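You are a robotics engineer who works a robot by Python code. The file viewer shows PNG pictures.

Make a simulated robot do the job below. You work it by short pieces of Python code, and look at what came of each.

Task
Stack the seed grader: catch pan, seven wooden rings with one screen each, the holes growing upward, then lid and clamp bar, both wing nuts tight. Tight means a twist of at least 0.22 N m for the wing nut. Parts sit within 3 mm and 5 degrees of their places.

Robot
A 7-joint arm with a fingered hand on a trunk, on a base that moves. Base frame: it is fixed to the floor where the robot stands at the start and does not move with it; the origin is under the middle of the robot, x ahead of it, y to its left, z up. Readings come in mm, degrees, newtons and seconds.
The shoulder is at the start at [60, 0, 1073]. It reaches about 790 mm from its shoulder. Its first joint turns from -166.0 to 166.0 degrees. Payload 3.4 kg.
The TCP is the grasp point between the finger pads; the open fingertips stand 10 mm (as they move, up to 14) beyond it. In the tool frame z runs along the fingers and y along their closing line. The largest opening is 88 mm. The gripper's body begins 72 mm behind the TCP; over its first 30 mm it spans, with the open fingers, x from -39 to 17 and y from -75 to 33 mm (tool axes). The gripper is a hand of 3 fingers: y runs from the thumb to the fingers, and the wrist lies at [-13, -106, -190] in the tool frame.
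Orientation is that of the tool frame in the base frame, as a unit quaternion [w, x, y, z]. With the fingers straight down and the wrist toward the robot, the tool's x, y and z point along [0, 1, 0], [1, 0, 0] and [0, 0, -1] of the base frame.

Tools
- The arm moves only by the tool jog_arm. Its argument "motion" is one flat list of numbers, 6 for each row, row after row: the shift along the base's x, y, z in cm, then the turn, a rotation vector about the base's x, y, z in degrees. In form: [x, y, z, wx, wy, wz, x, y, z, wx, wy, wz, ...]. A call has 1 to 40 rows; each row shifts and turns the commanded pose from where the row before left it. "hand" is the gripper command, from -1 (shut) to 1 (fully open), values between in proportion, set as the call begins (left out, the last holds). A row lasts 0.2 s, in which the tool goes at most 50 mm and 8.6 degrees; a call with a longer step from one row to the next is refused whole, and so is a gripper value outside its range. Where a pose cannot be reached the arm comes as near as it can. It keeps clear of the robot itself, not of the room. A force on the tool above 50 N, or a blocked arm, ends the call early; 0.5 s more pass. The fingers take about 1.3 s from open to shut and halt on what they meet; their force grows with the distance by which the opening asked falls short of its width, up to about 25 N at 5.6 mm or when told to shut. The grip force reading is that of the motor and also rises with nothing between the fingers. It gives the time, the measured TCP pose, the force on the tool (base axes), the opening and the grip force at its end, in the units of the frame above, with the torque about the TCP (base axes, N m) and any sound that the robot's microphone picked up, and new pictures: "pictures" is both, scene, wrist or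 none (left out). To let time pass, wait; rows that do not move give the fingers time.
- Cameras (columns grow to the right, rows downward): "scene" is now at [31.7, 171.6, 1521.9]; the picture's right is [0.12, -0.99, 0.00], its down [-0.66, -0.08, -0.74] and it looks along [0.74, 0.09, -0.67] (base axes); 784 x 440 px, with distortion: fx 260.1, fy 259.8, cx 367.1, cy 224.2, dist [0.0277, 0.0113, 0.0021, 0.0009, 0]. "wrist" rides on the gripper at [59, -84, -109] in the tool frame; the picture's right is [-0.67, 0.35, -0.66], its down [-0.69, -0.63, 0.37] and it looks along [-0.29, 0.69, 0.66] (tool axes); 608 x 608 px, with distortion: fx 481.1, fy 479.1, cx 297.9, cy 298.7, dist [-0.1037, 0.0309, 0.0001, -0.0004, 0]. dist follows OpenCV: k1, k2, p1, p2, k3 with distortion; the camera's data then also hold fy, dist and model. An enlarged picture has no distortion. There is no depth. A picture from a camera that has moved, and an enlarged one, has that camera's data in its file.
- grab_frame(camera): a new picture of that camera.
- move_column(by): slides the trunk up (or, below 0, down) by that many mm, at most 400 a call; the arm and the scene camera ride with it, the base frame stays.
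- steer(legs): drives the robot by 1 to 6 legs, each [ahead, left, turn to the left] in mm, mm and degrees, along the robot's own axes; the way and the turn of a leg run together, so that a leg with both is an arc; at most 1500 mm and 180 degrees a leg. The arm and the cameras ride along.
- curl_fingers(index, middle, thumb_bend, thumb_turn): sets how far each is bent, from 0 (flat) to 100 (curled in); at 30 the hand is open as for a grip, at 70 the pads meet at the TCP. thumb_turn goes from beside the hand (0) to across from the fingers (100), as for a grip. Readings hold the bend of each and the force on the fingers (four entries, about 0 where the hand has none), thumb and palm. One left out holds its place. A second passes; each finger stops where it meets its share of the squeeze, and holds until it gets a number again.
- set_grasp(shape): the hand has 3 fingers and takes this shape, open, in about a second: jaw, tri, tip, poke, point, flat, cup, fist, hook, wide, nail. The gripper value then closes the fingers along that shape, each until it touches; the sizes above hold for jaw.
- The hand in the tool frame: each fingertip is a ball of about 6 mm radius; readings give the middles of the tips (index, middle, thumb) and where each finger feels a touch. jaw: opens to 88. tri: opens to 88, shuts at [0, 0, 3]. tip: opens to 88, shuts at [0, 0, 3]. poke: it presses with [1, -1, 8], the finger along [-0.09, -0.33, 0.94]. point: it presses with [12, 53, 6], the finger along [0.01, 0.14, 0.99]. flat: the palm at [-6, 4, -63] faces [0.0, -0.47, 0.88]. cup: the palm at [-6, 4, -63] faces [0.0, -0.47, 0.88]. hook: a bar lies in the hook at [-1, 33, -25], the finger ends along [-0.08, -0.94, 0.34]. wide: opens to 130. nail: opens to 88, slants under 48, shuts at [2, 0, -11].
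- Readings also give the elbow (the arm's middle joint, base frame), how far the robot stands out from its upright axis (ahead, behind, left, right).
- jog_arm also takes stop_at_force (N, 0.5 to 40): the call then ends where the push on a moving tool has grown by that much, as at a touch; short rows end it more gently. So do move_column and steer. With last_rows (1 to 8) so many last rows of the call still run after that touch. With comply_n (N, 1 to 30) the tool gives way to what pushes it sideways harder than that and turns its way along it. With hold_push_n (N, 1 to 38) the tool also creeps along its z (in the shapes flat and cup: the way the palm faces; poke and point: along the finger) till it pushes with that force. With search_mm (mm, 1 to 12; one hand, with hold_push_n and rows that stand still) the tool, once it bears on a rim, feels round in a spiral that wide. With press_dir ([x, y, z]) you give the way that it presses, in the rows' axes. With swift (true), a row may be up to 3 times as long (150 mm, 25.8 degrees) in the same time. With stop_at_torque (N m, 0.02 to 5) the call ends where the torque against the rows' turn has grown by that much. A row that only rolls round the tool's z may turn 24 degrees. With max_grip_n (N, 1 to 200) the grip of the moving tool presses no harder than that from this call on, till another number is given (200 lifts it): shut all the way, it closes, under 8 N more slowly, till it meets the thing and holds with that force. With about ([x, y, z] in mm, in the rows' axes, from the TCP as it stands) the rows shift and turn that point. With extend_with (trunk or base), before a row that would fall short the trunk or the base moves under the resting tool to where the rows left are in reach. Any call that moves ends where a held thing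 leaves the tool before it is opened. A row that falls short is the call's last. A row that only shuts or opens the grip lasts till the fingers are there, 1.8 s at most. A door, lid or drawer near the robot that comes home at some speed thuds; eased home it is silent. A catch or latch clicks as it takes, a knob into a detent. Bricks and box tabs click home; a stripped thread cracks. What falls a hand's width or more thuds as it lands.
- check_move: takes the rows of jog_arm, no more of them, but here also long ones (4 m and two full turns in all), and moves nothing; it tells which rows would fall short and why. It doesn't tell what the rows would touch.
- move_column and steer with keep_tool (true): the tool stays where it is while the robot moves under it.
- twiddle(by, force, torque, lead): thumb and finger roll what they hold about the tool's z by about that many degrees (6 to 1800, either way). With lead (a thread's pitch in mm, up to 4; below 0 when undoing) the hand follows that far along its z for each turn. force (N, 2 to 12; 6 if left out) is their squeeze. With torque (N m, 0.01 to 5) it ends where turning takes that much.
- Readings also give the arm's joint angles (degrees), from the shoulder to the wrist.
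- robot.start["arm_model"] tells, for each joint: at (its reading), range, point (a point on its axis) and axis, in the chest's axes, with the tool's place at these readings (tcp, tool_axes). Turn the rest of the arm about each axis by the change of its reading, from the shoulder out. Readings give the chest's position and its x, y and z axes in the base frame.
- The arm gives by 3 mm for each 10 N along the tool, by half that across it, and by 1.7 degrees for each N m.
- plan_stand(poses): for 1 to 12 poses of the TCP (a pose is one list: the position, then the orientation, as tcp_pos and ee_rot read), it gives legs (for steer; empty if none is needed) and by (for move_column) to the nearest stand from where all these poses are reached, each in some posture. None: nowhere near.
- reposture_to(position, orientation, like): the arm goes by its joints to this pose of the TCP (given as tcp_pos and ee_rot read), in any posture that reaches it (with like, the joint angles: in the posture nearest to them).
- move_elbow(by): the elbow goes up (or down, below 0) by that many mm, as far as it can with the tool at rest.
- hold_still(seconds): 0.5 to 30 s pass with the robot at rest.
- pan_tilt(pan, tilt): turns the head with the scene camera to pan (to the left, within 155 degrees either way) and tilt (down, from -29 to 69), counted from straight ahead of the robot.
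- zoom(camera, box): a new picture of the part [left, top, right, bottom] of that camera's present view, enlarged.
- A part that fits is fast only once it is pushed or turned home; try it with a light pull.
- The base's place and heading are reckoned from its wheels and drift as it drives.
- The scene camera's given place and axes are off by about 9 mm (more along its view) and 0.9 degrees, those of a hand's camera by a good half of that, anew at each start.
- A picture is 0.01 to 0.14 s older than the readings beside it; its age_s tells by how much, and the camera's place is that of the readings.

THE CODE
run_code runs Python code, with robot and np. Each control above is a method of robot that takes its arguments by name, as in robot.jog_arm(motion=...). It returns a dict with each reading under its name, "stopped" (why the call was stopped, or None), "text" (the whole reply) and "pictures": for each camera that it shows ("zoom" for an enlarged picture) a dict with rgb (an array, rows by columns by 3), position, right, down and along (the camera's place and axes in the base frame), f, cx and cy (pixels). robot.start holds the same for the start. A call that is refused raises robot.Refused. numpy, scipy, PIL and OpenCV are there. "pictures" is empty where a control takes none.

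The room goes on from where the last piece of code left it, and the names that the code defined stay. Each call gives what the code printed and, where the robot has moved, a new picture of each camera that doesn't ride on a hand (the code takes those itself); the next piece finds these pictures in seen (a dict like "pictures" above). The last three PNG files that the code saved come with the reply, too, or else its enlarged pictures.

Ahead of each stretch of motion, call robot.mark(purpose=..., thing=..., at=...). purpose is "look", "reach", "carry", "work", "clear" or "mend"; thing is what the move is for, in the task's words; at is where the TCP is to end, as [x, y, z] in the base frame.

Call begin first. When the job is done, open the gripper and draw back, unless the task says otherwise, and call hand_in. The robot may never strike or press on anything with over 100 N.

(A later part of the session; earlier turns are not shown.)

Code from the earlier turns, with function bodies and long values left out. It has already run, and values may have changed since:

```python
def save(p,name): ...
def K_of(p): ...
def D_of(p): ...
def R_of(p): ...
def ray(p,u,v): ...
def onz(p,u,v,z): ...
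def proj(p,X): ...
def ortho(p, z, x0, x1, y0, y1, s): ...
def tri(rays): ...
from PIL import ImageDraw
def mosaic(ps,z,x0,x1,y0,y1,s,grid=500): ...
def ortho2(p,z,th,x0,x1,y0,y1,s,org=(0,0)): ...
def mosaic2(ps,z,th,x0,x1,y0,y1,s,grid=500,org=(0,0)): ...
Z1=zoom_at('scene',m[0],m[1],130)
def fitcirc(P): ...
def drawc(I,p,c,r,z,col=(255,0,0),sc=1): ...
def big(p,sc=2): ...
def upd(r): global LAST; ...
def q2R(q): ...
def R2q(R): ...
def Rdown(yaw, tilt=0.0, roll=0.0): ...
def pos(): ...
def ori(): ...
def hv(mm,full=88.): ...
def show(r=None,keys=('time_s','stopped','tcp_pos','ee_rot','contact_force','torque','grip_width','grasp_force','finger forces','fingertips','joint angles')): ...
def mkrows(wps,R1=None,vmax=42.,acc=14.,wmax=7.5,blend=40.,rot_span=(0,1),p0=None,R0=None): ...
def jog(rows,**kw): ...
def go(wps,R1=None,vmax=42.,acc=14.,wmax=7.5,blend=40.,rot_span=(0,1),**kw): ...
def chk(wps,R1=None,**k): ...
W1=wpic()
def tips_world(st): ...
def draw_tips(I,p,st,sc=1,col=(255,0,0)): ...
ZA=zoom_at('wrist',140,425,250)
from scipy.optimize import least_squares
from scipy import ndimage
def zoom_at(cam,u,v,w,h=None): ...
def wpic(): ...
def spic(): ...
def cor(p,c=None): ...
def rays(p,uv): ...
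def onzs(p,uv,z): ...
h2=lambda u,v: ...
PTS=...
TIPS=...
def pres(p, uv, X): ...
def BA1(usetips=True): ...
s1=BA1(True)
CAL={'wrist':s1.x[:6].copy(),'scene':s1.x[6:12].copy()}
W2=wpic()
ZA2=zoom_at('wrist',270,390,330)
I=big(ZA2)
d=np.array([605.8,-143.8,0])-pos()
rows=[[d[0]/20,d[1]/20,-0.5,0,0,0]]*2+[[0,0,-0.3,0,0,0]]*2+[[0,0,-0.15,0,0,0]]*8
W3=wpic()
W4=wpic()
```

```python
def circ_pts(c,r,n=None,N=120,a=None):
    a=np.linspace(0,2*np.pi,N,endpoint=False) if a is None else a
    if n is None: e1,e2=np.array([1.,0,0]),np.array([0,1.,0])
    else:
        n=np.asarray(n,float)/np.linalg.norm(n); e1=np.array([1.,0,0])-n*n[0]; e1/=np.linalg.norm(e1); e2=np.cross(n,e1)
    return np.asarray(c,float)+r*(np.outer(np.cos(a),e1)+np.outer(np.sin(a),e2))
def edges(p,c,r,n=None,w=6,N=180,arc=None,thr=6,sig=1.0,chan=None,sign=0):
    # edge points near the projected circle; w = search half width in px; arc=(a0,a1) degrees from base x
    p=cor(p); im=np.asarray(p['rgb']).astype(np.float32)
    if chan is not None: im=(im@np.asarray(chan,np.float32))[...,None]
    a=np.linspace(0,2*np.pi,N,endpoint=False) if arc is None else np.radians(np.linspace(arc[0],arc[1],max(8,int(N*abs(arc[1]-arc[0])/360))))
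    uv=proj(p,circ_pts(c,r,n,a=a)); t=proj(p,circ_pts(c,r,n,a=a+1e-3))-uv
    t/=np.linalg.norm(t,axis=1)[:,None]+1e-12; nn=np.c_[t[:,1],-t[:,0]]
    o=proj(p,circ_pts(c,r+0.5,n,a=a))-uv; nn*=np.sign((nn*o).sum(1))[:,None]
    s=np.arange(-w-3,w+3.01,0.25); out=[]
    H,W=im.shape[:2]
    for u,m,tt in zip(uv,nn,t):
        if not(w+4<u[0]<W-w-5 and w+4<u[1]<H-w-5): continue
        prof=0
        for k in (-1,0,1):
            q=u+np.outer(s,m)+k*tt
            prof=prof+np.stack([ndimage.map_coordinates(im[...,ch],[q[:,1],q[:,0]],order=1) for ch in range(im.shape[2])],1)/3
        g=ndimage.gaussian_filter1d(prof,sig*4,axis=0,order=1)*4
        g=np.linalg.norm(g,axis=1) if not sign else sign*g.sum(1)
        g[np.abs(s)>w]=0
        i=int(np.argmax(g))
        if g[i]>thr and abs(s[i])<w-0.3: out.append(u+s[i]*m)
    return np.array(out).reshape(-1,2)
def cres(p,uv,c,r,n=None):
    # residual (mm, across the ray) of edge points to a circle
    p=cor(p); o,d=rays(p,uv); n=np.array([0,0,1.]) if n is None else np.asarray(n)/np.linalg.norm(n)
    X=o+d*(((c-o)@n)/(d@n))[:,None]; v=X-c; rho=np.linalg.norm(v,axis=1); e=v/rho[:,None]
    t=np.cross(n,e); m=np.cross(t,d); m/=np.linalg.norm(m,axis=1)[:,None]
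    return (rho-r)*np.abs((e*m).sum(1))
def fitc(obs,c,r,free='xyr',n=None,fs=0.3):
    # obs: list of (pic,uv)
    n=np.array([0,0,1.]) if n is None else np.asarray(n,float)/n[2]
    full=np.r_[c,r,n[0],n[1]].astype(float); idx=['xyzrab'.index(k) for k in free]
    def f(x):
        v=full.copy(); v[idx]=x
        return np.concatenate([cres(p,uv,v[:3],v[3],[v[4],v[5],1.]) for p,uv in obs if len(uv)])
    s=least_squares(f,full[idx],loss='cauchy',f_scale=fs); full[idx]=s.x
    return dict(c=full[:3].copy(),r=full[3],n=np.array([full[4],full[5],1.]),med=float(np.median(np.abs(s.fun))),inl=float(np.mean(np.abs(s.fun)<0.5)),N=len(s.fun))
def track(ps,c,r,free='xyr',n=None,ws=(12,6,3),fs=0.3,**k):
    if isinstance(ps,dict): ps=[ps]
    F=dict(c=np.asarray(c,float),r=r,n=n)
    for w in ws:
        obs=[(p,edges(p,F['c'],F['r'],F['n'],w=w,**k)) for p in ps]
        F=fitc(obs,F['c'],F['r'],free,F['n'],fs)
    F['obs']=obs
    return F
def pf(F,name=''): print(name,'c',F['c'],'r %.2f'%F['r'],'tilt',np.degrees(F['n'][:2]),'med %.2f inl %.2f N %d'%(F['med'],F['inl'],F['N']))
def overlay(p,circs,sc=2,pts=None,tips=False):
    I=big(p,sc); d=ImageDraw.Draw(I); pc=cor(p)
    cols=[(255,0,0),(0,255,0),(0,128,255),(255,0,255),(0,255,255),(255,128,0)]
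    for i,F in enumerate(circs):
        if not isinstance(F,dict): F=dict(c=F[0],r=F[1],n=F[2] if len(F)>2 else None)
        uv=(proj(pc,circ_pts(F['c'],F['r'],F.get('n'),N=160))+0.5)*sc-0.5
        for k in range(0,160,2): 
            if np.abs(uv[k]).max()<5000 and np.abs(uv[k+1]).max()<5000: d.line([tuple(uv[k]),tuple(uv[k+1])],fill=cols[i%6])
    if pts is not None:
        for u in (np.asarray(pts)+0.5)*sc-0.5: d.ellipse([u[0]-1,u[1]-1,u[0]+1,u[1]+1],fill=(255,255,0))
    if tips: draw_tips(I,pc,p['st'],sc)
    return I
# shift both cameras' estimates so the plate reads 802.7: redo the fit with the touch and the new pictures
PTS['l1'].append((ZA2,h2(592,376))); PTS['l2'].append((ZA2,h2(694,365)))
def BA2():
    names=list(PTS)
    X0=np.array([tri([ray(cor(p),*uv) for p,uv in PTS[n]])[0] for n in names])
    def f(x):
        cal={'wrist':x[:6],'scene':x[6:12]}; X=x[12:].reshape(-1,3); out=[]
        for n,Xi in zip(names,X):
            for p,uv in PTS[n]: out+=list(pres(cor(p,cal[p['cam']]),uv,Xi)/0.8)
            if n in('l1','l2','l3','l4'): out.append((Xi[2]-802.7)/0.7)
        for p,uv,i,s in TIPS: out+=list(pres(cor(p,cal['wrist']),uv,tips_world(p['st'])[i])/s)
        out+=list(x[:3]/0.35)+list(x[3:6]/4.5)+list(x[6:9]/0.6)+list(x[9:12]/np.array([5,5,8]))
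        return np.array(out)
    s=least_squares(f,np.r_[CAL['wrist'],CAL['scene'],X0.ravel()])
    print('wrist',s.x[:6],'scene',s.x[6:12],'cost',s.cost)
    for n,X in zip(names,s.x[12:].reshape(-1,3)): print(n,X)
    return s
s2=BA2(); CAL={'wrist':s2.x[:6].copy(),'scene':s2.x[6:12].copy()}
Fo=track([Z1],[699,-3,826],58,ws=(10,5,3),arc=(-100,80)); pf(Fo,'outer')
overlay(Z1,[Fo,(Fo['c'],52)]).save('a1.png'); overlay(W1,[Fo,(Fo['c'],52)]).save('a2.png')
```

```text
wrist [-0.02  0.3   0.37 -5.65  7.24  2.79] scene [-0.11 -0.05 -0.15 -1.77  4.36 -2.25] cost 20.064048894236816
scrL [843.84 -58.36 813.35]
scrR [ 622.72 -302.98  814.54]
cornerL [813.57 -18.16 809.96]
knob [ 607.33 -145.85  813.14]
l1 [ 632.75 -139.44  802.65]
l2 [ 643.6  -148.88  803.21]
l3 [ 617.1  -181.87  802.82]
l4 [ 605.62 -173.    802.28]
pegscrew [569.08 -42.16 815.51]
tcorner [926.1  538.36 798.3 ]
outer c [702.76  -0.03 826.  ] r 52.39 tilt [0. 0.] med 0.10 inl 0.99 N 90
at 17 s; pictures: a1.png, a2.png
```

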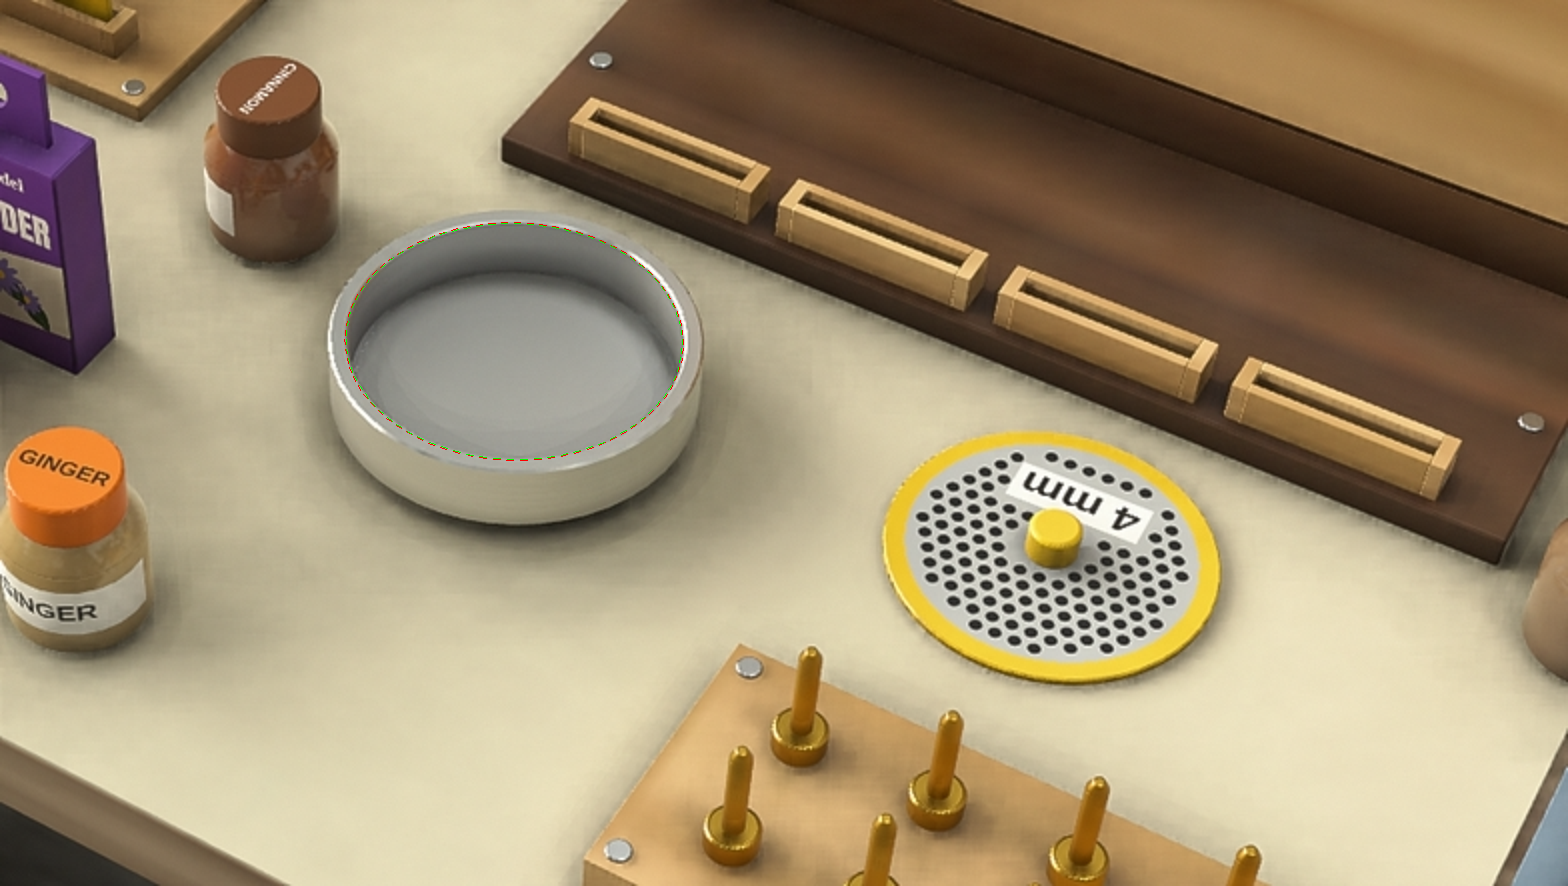

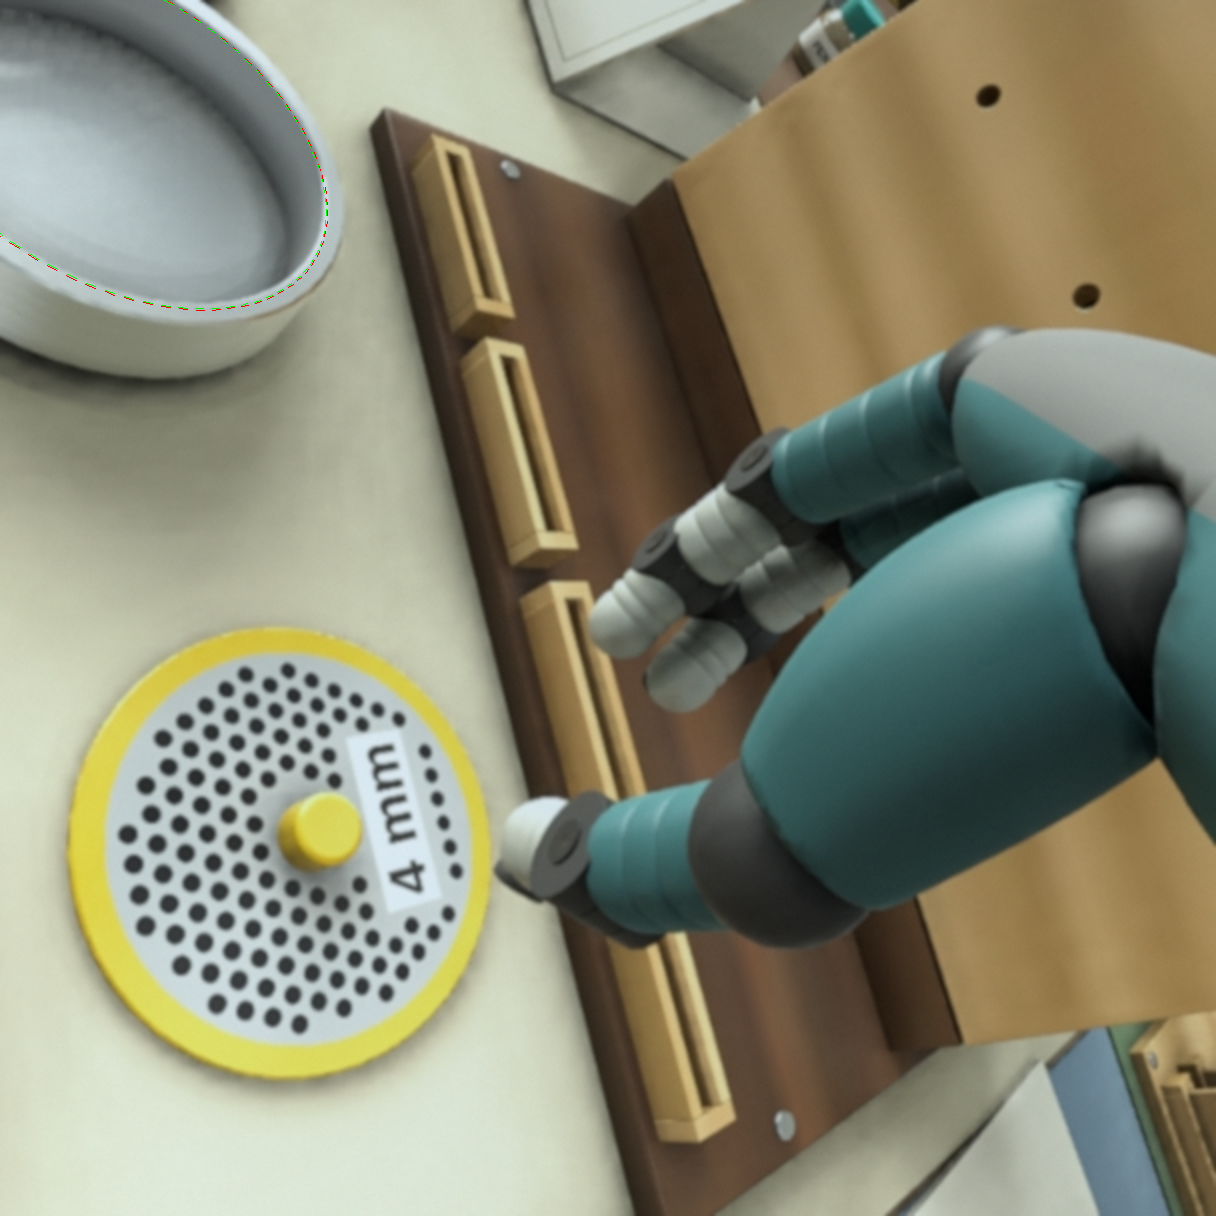

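```python
robot.mark(purpose='carry',thing='4 mm screen (into the catch pan, to carry both)',at=[702.8,4.5,815])
p=pos()
r=go([[p[0],p[1],866],[702.8,4.5,866],[702.8,4.5,850]],Rdown(0),vmax=32,acc=8,blend=[26,14]); show()
W5=wpic(); save(W5,'a1.png')
```

```text
time_s 20.1 | stopped None | tcp_pos [702.4, 2.6, 849.5] | ee_rot [-0.003, 0.707, 0.707, -0.002] | contact_force [-0.8, 0.2, -0.3] | torque [0.02, -0.01, 0.0] | grip_width 10.4 | grasp_force 6.9 | finger forces [2.0, 3.7, 0.0, 0.0, 5.0, 0.1] | fingertips [[5.6, 6.5, 2.0], [-9.4, 13.7, 2.8], [-0.4, -9.3, 1.1]] | joint angles [154.7, -79.4, 117.1, 54.8, 85.7, 42.6, -35.0]
   >> touch: [[1.0, 4.3, 2.2], [-7.7, 9.3, 2.9], [-1.5, -5.7, 3.1]] / joints allow a turn about the tool's z of: [40.0, -20.0]
at 20 s; pictures: scene, a1.png
```

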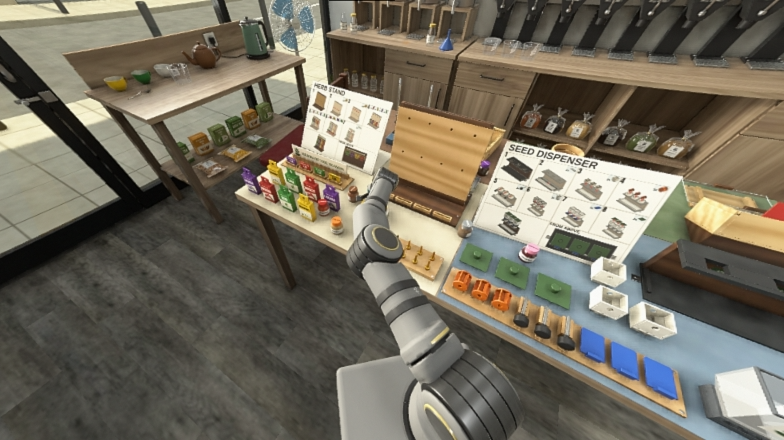

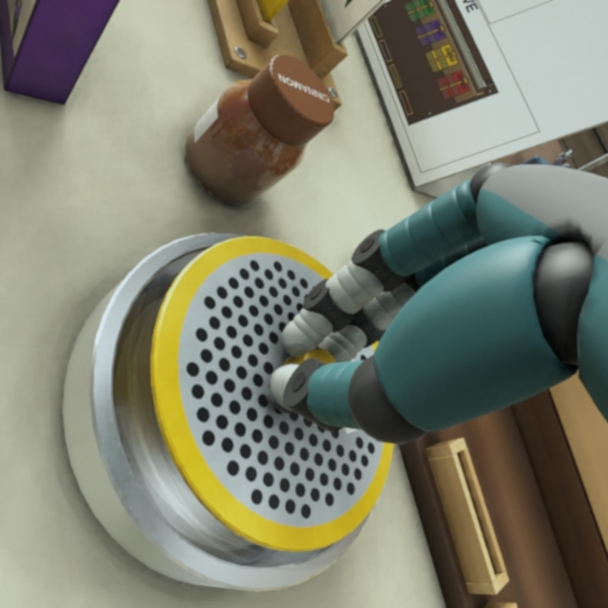

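```python
Z5=zoom_at('wrist',230,410,390)
# size of the screen's grey disc and yellow rim from the earlier picture, lying flat at z 802.7
Fg=track([ZA,ZA2],[607,-145.8,802.7],42.5,ws=(14,6,3),chan=[0.5,0.5,-1],sign=1); pf(Fg,'grey')
Fy=track([ZA],Fg['c'],50,ws=(6,3),arc=(-80,80),chan=[0.5,0.5,-1],sign=-1); pf(Fy,'yellow')
RG=Fg['r']
c0=pos()+ori()@np.array([-6,0.5,10.5])
Fs=track([Z5],c0,RG,free='xyzab',ws=(20,10,5,3),chan=[0.5,0.5,-1],sign=1); pf(Fs,'held')
Fp=track([Z5],Fo['c'],52.3,free='xy',ws=(6,3),arc=(80,250)); pf(Fp,'pan')
overlay(Z5,[Fs,Fp,(Fp['c'],58)],pts=Fp['obs'][0][1],tips=True).save('a1.png')
print(ori().T@(Fs['c']-pos()))
```

```text
grey c [ 607.41 -146.27  802.7 ] r 44.31 tilt [0. 0.] med 0.08 inl 0.98 N 303
yellow c [ 606.86 -146.1   802.7 ] r 50.55 tilt [0. 0.] med 0.00 inl 1.00 N 80
held c [705.47  -2.83 838.65] r 44.31 tilt [ 0.53 -2.25] med 0.00 inl 1.00 N 136
pan c [702.61   0.31 826.  ] r 52.30 tilt [0. 0.] med 0.10 inl 1.00 N 56
[-5.44  3.14 10.82]
at 20 s; pictures: a1.png
```

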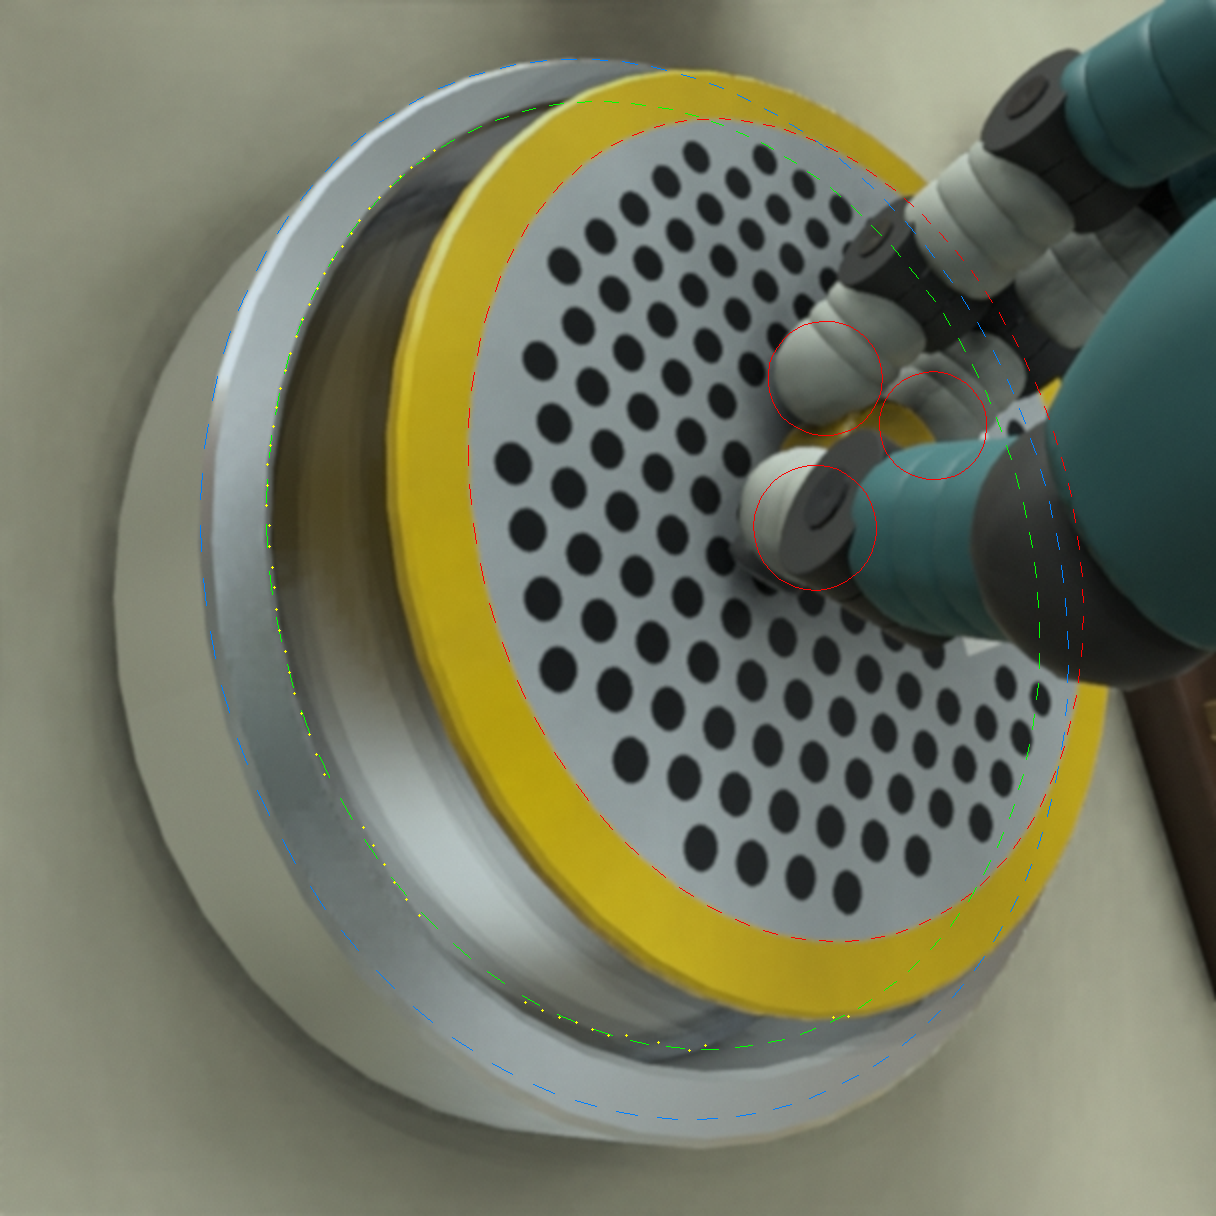

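```python
inn=np.array([h2(*u) for u in [(560,102),(437,148),(330,285),(268,500),(285,655),(330,790),(420,925),(520,1013),(620,1058),(720,1070),(830,1055),(930,1010)]])
F=fitc([(Z5,inn)],Fp['c'],52.3,'xyz',fs=1); pf(F,'manual')
Fp=track([Z5],F['c'],52.3,free='xyz',ws=(4,2),arc=(80,260),thr=3); pf(Fp,'pan')
Fp2=track([Z5],Fp['c'],58,free='r',ws=(5,2),arc=(60,280),thr=3); pf(Fp2,'pan outer')
overlay(Z5,[Fs,Fp,Fp2],pts=Fp['obs'][0][1]).save('a1.png')
Fall=track([Z5,W1,W2,Z1],Fp['c'],52.3,free='xyzr',ws=(5,3),thr=3); pf(Fall,'all')
for p in (Z1,W1,W2): pf(track([p],Fall['c'],Fall['r'],free='xy',ws=(4,2),thr=3))
```

```text
manual c [700.21   0.26 830.71] r 52.30 tilt [0. 0.] med 0.19 inl 0.75 N 12
pan c [700.54   0.6  830.21] r 52.30 tilt [0. 0.] med 0.07 inl 1.00 N 65
pan outer c [700.54   0.6  830.21] r 57.85 tilt [0. 0.] med 0.12 inl 1.00 N 42
all c [699.78   0.7  829.34] r 51.82 tilt [0. 0.] med 0.20 inl 0.92 N 409
 c [699.69   0.48 829.34] r 51.82 tilt [0. 0.] med 0.13 inl 0.94 N 180
 c [699.67   0.94 829.34] r 51.82 tilt [0. 0.] med 0.12 inl 0.92 N 90
 c [699.16   0.85 829.34] r 51.82 tilt [0. 0.] med 0.08 inl 1.00 N 50
at 20 s; pictures: a1.png
```

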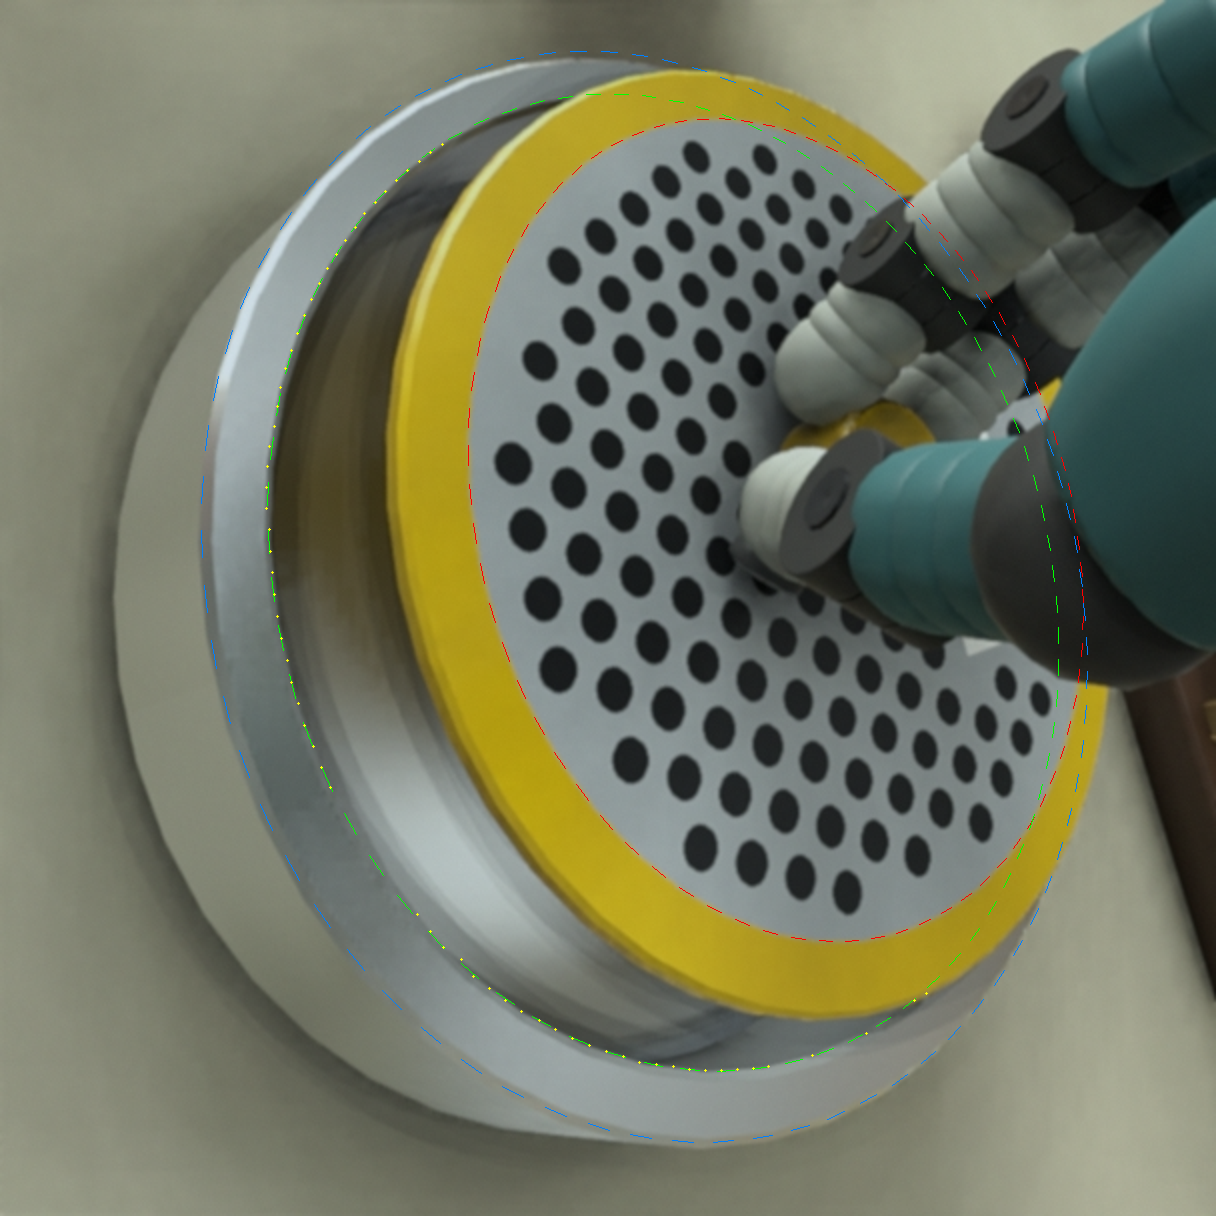

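```python
PAN=np.array([700.2,0.6,830.])
d=PAN-Fs['c']
r=jog([[d[0]/20,d[1]/20,-0.15,0,0,0]]*2+[[0]*6]); show()
def held_screen(Z,guess,ws=(16,8,4,2)):
    st=Z['st']; R=q2R(st['ee_rot']); P=np.array(st['tcp_pos'])
    F=track([Z],P+R@guess,RG,free='xyzab',ws=ws,chan=[0.5,0.5,-1],sign=1)
    F['tool']=R.T@(F['c']-P); return F
Z6=zoom_at('wrist',230,410,390)
Fs=held_screen(Z6,np.array([-5.4,3.1,10.8])); pf(Fs,'held'); print(Fs['tool'])
Fp=track([Z6],PAN,52.0,free='xy',ws=(8,4,2),arc=(80,260),thr=3); pf(Fp,'pan')
overlay(Z6,[Fs,Fp,(Fp['c'],58)],pts=Fp['obs'][0][1]).save('a1.png')
```

```text
time_s 20.9 | stopped None | tcp_pos [696.0, 4.2, 849.0] | ee_rot [-0.001, 0.707, 0.707, -0.002] | contact_force [-0.4, 0.7, -0.9] | torque [0.02, -0.01, -0.01] | grip_width 9.6 | grasp_force 7.4 | finger forces [1.4, 4.5, 0.0, 0.0, 5.2, 0.0] | fingertips [[4.9, 7.3, 2.7], [-9.7, 13.2, 2.7], [-0.4, -9.3, 1.1]] | joint angles [153.0, -78.2, 117.7, 58.5, 86.7, 41.8, -37.2]
   >> touch: [[1.0, 4.5, 3.5], [-8.2, 9.3, 2.4], [-2.1, -4.8, 2.0]] / joints allow a turn about the tool's z of: [50.0, -30.0]
held c [698.01  -1.19 836.38] r 44.31 tilt [1.12 1.01] med 0.00 inl 1.00 N 135
[-5.37  2.06 12.62]
pan c [699.25   0.96 830.  ] r 52.00 tilt [0. 0.] med 0.08 inl 1.00 N 63
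at 21 s; pictures: scene, a1.png
```

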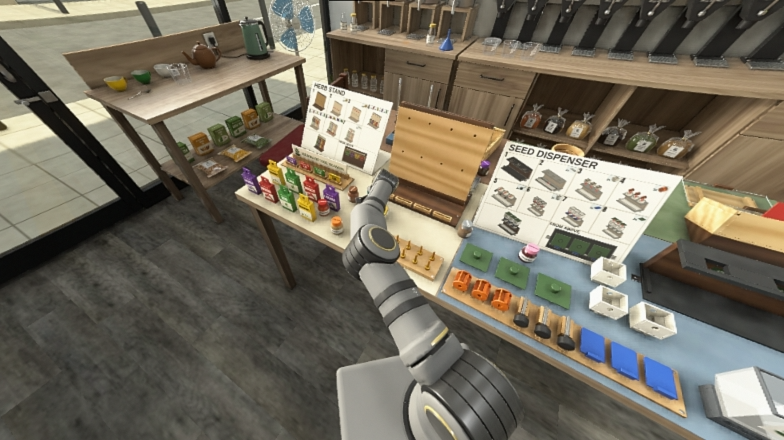

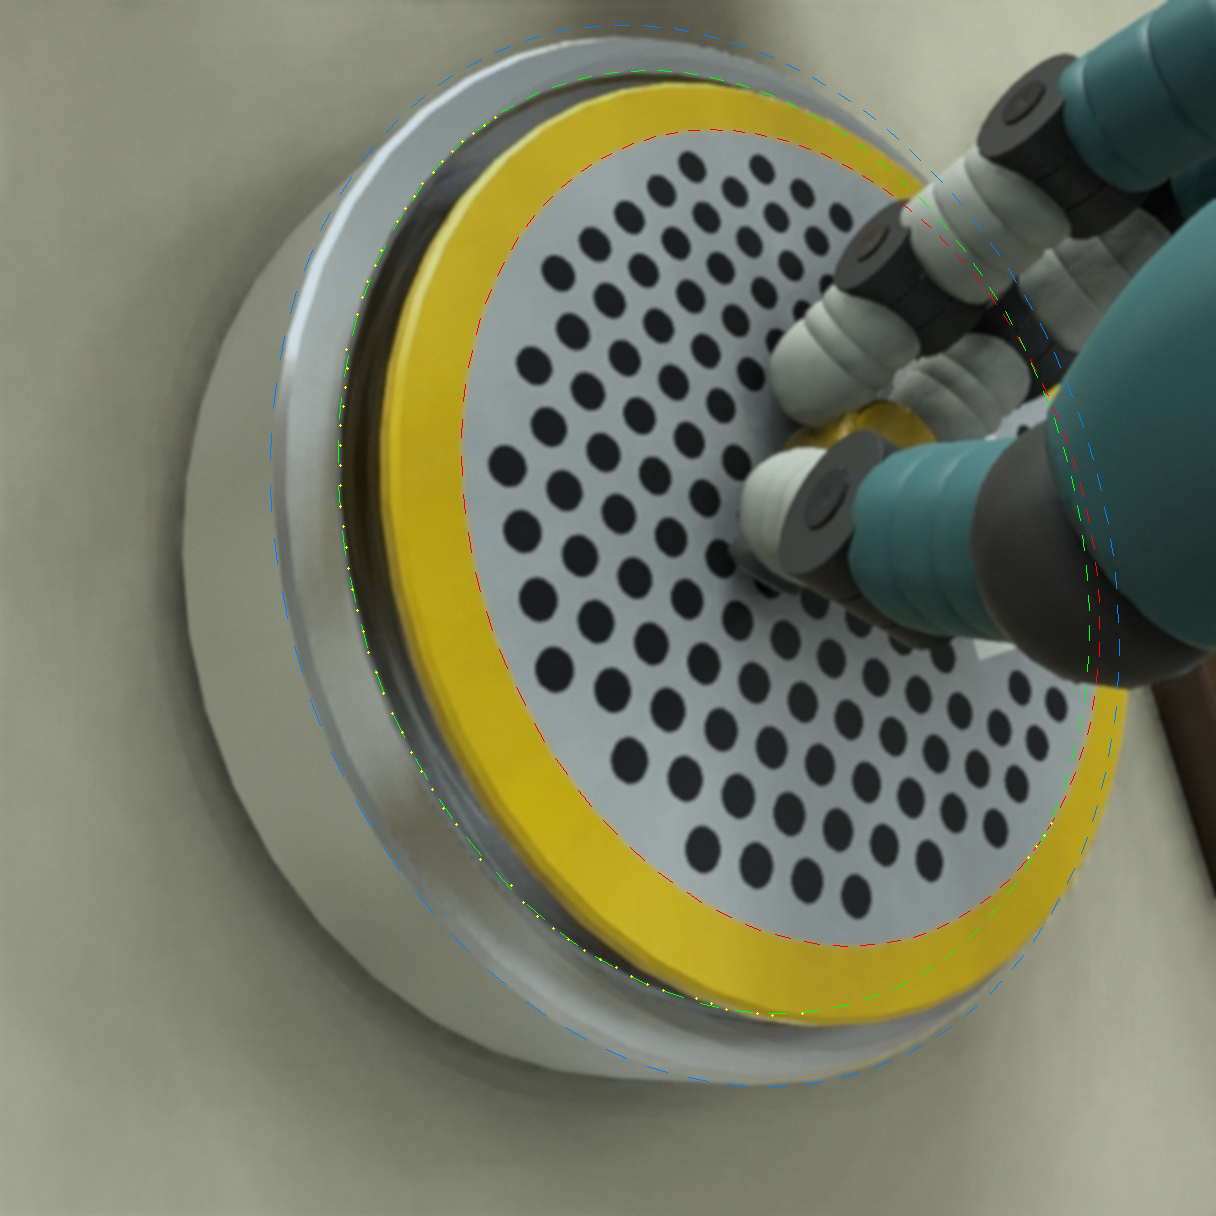

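```python
d=Fp['c']-Fs['c']
r=jog([[d[0]/10,d[1]/10,-0.1,0,0,0]]+[[0,0,-0.25,0,0,0]]*3+[[0,0,-0.4,0,0,0]]*3+[[0,0,-0.25,0,0,0]]*4,stop_at_force=2.0); show()
Z7=zoom_at('wrist',280,380,400)
Fs=held_screen(Z7,Fs['tool']); pf(Fs,'held'); print(Fs['tool'])
overlay(Z7,[Fs,(PAN,52),(PAN,58)]).save('a1.png')
```

```text
time_s 23.0 | stopped stopped in row 8: the force on the tool changed by as much as was asked; the commanded pose now lies on the row's line, as far along as the tool got | tcp_pos [696.7, 9.0, 833.1] | ee_rot [-0.002, 0.706, 0.708, -0.003] | contact_force [0.6, 0.2, -0.5] | torque [0.02, -0.03, 0.0] | grip_width 7.8 | grasp_force 7.1 | finger forces [1.8, 5.1, 0.0, 0.1, 5.4, 0.0] | fingertips [[4.8, 5.5, 2.4], [-8.9, 13.8, 3.2], [-0.4, -9.3, 1.1]] | joint angles [153.4, -80.0, 118.4, 57.2, 87.3, 40.6, -36.9]
   >> touch: [[1.2, 4.0, 3.5], [-7.8, 8.9, 3.5], [-1.9, -5.0, 2.7]] / joints allow a turn about the tool's z of: [40.0, -20.0] / stopped in row 8: the force on the tool changed by as much as was asked; the commanded pose now lies on the row's line, as far along as the tool got
held c [698.98   3.32 821.59] r 44.31 tilt [ 1.1  -8.82] med 0.01 inl 1.00 N 141
[-5.67  2.35 11.5 ]
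at 23 s; pictures: scene, a1.png
```

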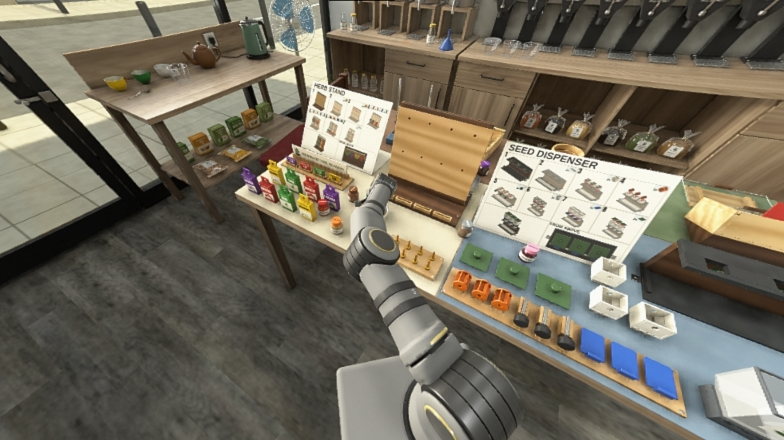

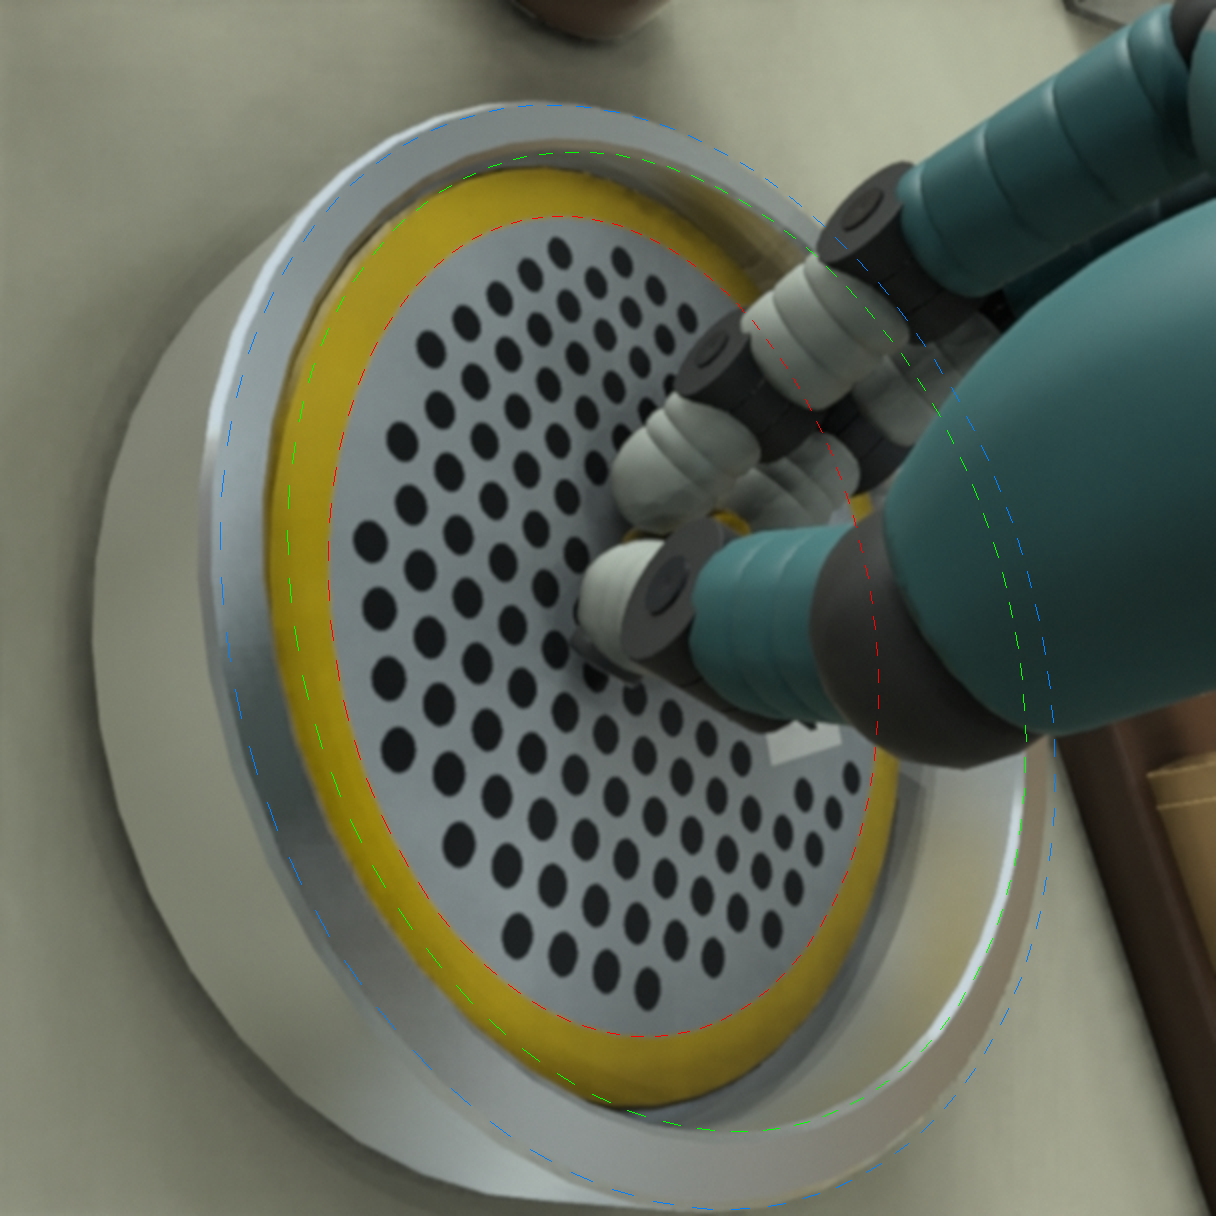

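```python
r=jog([[0.05,-0.15,-0.1,0,0,0]]+[[0,0,-0.25,0,0,0]]*6,stop_at_force=2.5); show()
Z8=zoom_at('wrist',280,380,420)
Fs=held_screen(Z8,Fs['tool'],ws=(24,12,6,3)); pf(Fs,'held'); print(Fs['tool'])
Fp=track([Z8],PAN+[0,1.5,0],52.0,free='xy',ws=(10,5,2),thr=3); pf(Fp,'pan')
overlay(Z8,[Fs,Fp,(Fp['c'],58)]).save('a1.png')
```

```text
time_s 24.9 | stopped stopped in row 7: the force on the tool changed by as much as was asked; the commanded pose now lies on the row's line, as far along as the tool got | tcp_pos [697.6, 6.4, 823.3] | ee_rot [-0.002, 0.706, 0.708, -0.002] | contact_force [1.0, 1.4, 0.6] | torque [-0.04, 0.03, 0.02] | grip_width 8.6 | grasp_force 7.8 | finger forces [1.7, 6.4, 0.0, 0.0, 6.9, 0.1] | fingertips [[4.8, 5.5, 2.4], [-8.6, 12.3, 2.2], [0.3, -9.0, 2.0]] | joint angles [154.2, -81.2, 119.0, 56.1, 87.9, 39.7, -37.3]
   >> touch: [[0.6, 3.1, 2.3], [-7.6, 9.3, 3.2], [-2.1, -5.4, 1.7]] / joints allow a turn about the tool's z of: [40.0, -20.0] / stopped in row 7: the force on the tool changed by as much as was asked; the commanded pose now lies on the row's line, as far along as the tool got
held c [700.38   0.13 812.57] r 44.31 tilt [ 0.13 -0.08] med 0.00 inl 1.00 N 110
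[-6.28  2.82 10.71]
pan c [699.81   2.49 830.  ] r 52.00 tilt [0. 0.] med 0.13 inl 1.00 N 82
at 25 s; pictures: scene, a1.png
```

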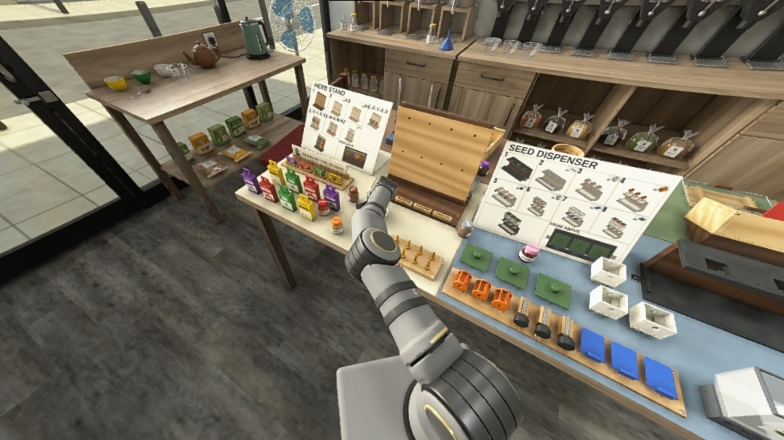

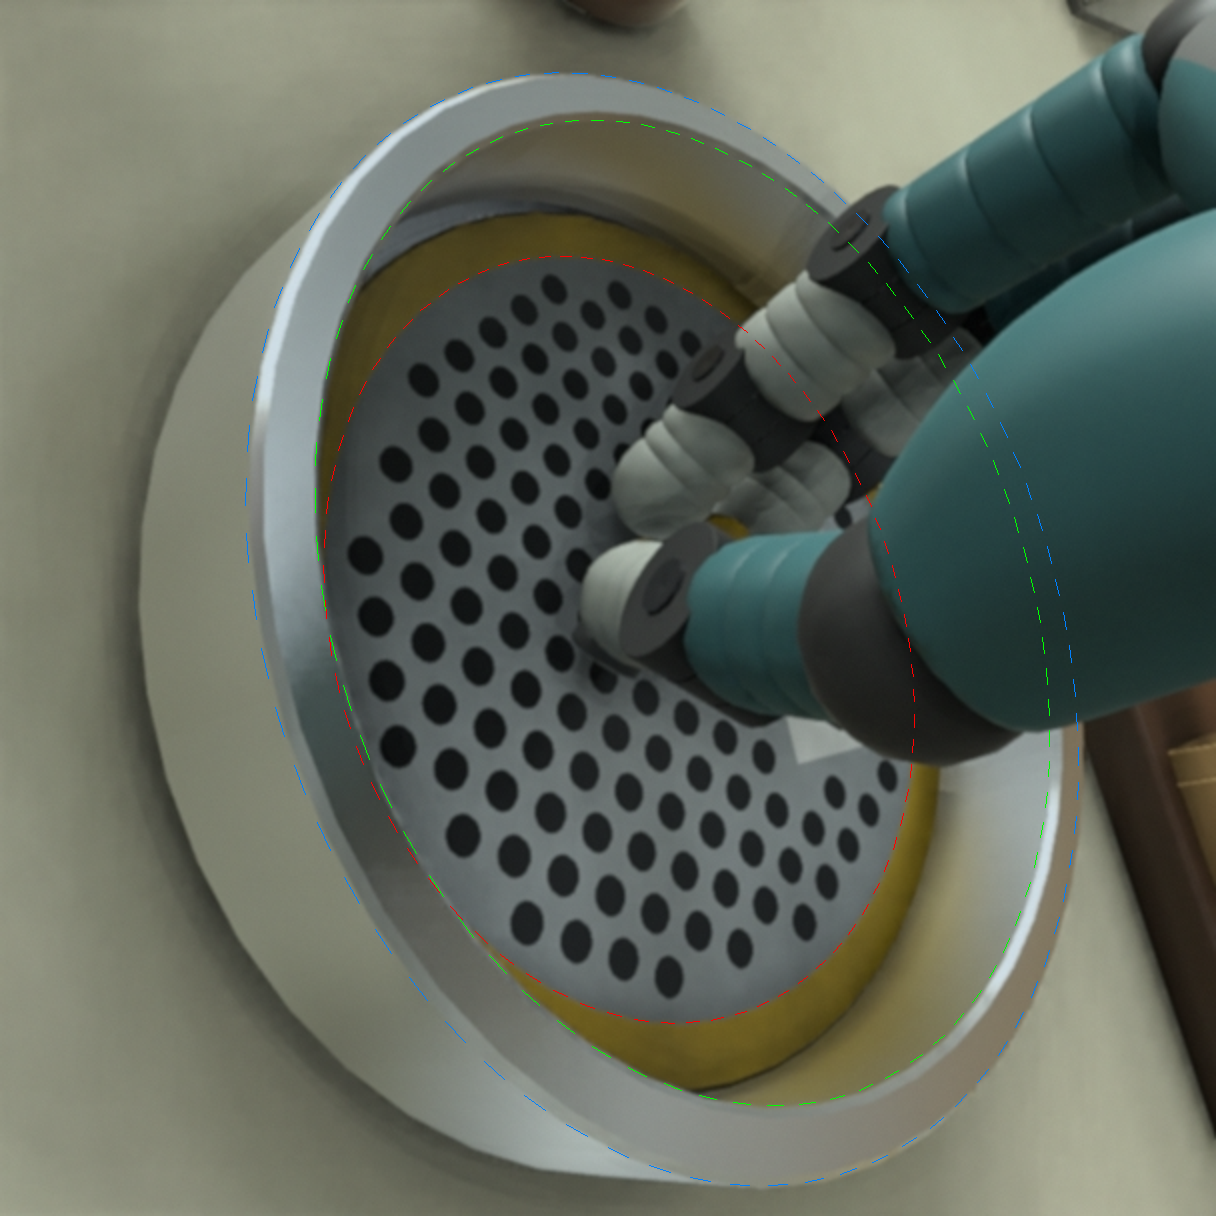

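```python
robot.mark(purpose='reach',thing='catch pan',at=[700,4,810])
r=jog([[0]*6]*2+[[0.05,-0.05,0.5,0,0,0],[0.1,-0.1,1.2,0,0,0],[0.05,-0.05,0.8,0,0,0]],hand=hv(40),max_grip_n=200); show()
r=upd(robot.set_grasp(shape='wide')); show()
W9=wpic(); 
Fp=track([W9],Fp['c'],52.0,free='xy',ws=(5,3),thr=3); pf(Fp,'pan')
overlay(W9,[Fp,(Fp['c'],58)],tips=True).save('a1.png')
```

```text
time_s 27.4 | stopped None | tcp_pos [698.9, 3.9, 849.3] | ee_rot [-0.002, 0.707, 0.707, -0.002] | contact_force [-0.6, 0.1, -0.1] | torque [0.03, 0.0, 0.01] | grip_width 40.2 | grasp_force 0.1 | finger forces [0.1, 0.0, 0.0, 0.0, 0.0, 0.0] | fingertips [[4.7, 25.4, 2.7], [-8.5, 26.9, 4.0], [-1.0, -26.8, 2.2]] | joint angles [153.7, -78.8, 117.3, 56.7, 86.2, 42.3, -36.1]
   >> joints allow a turn about the tool's z of: [50.0, -20.0]
time_s 28.3 | stopped None | tcp_pos [699.1, 4.0, 849.3] | ee_rot [-0.002, 0.707, 0.708, -0.002] | contact_force [0.3, 0.1, -0.5] | torque [0.01, -0.01, 0.01] | grip_width 128.6 | grasp_force 0.1 | finger forces [0.1, 0.1, 0.0, 0.0, 0.0, 0.0] | fingertips [[5.2, 68.9, -11.4], [-9.0, 67.7, -8.8], [-1.7, -70.2, -10.2]] | joint angles [153.7, -78.8, 117.3, 56.7, 86.3, 42.3, -36.1]
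pan c [698.41   2.81 830.  ] r 52.00 tilt [0. 0.] med 0.24 inl 0.98 N 133
at 28 s; pictures: scene, a1.png
```

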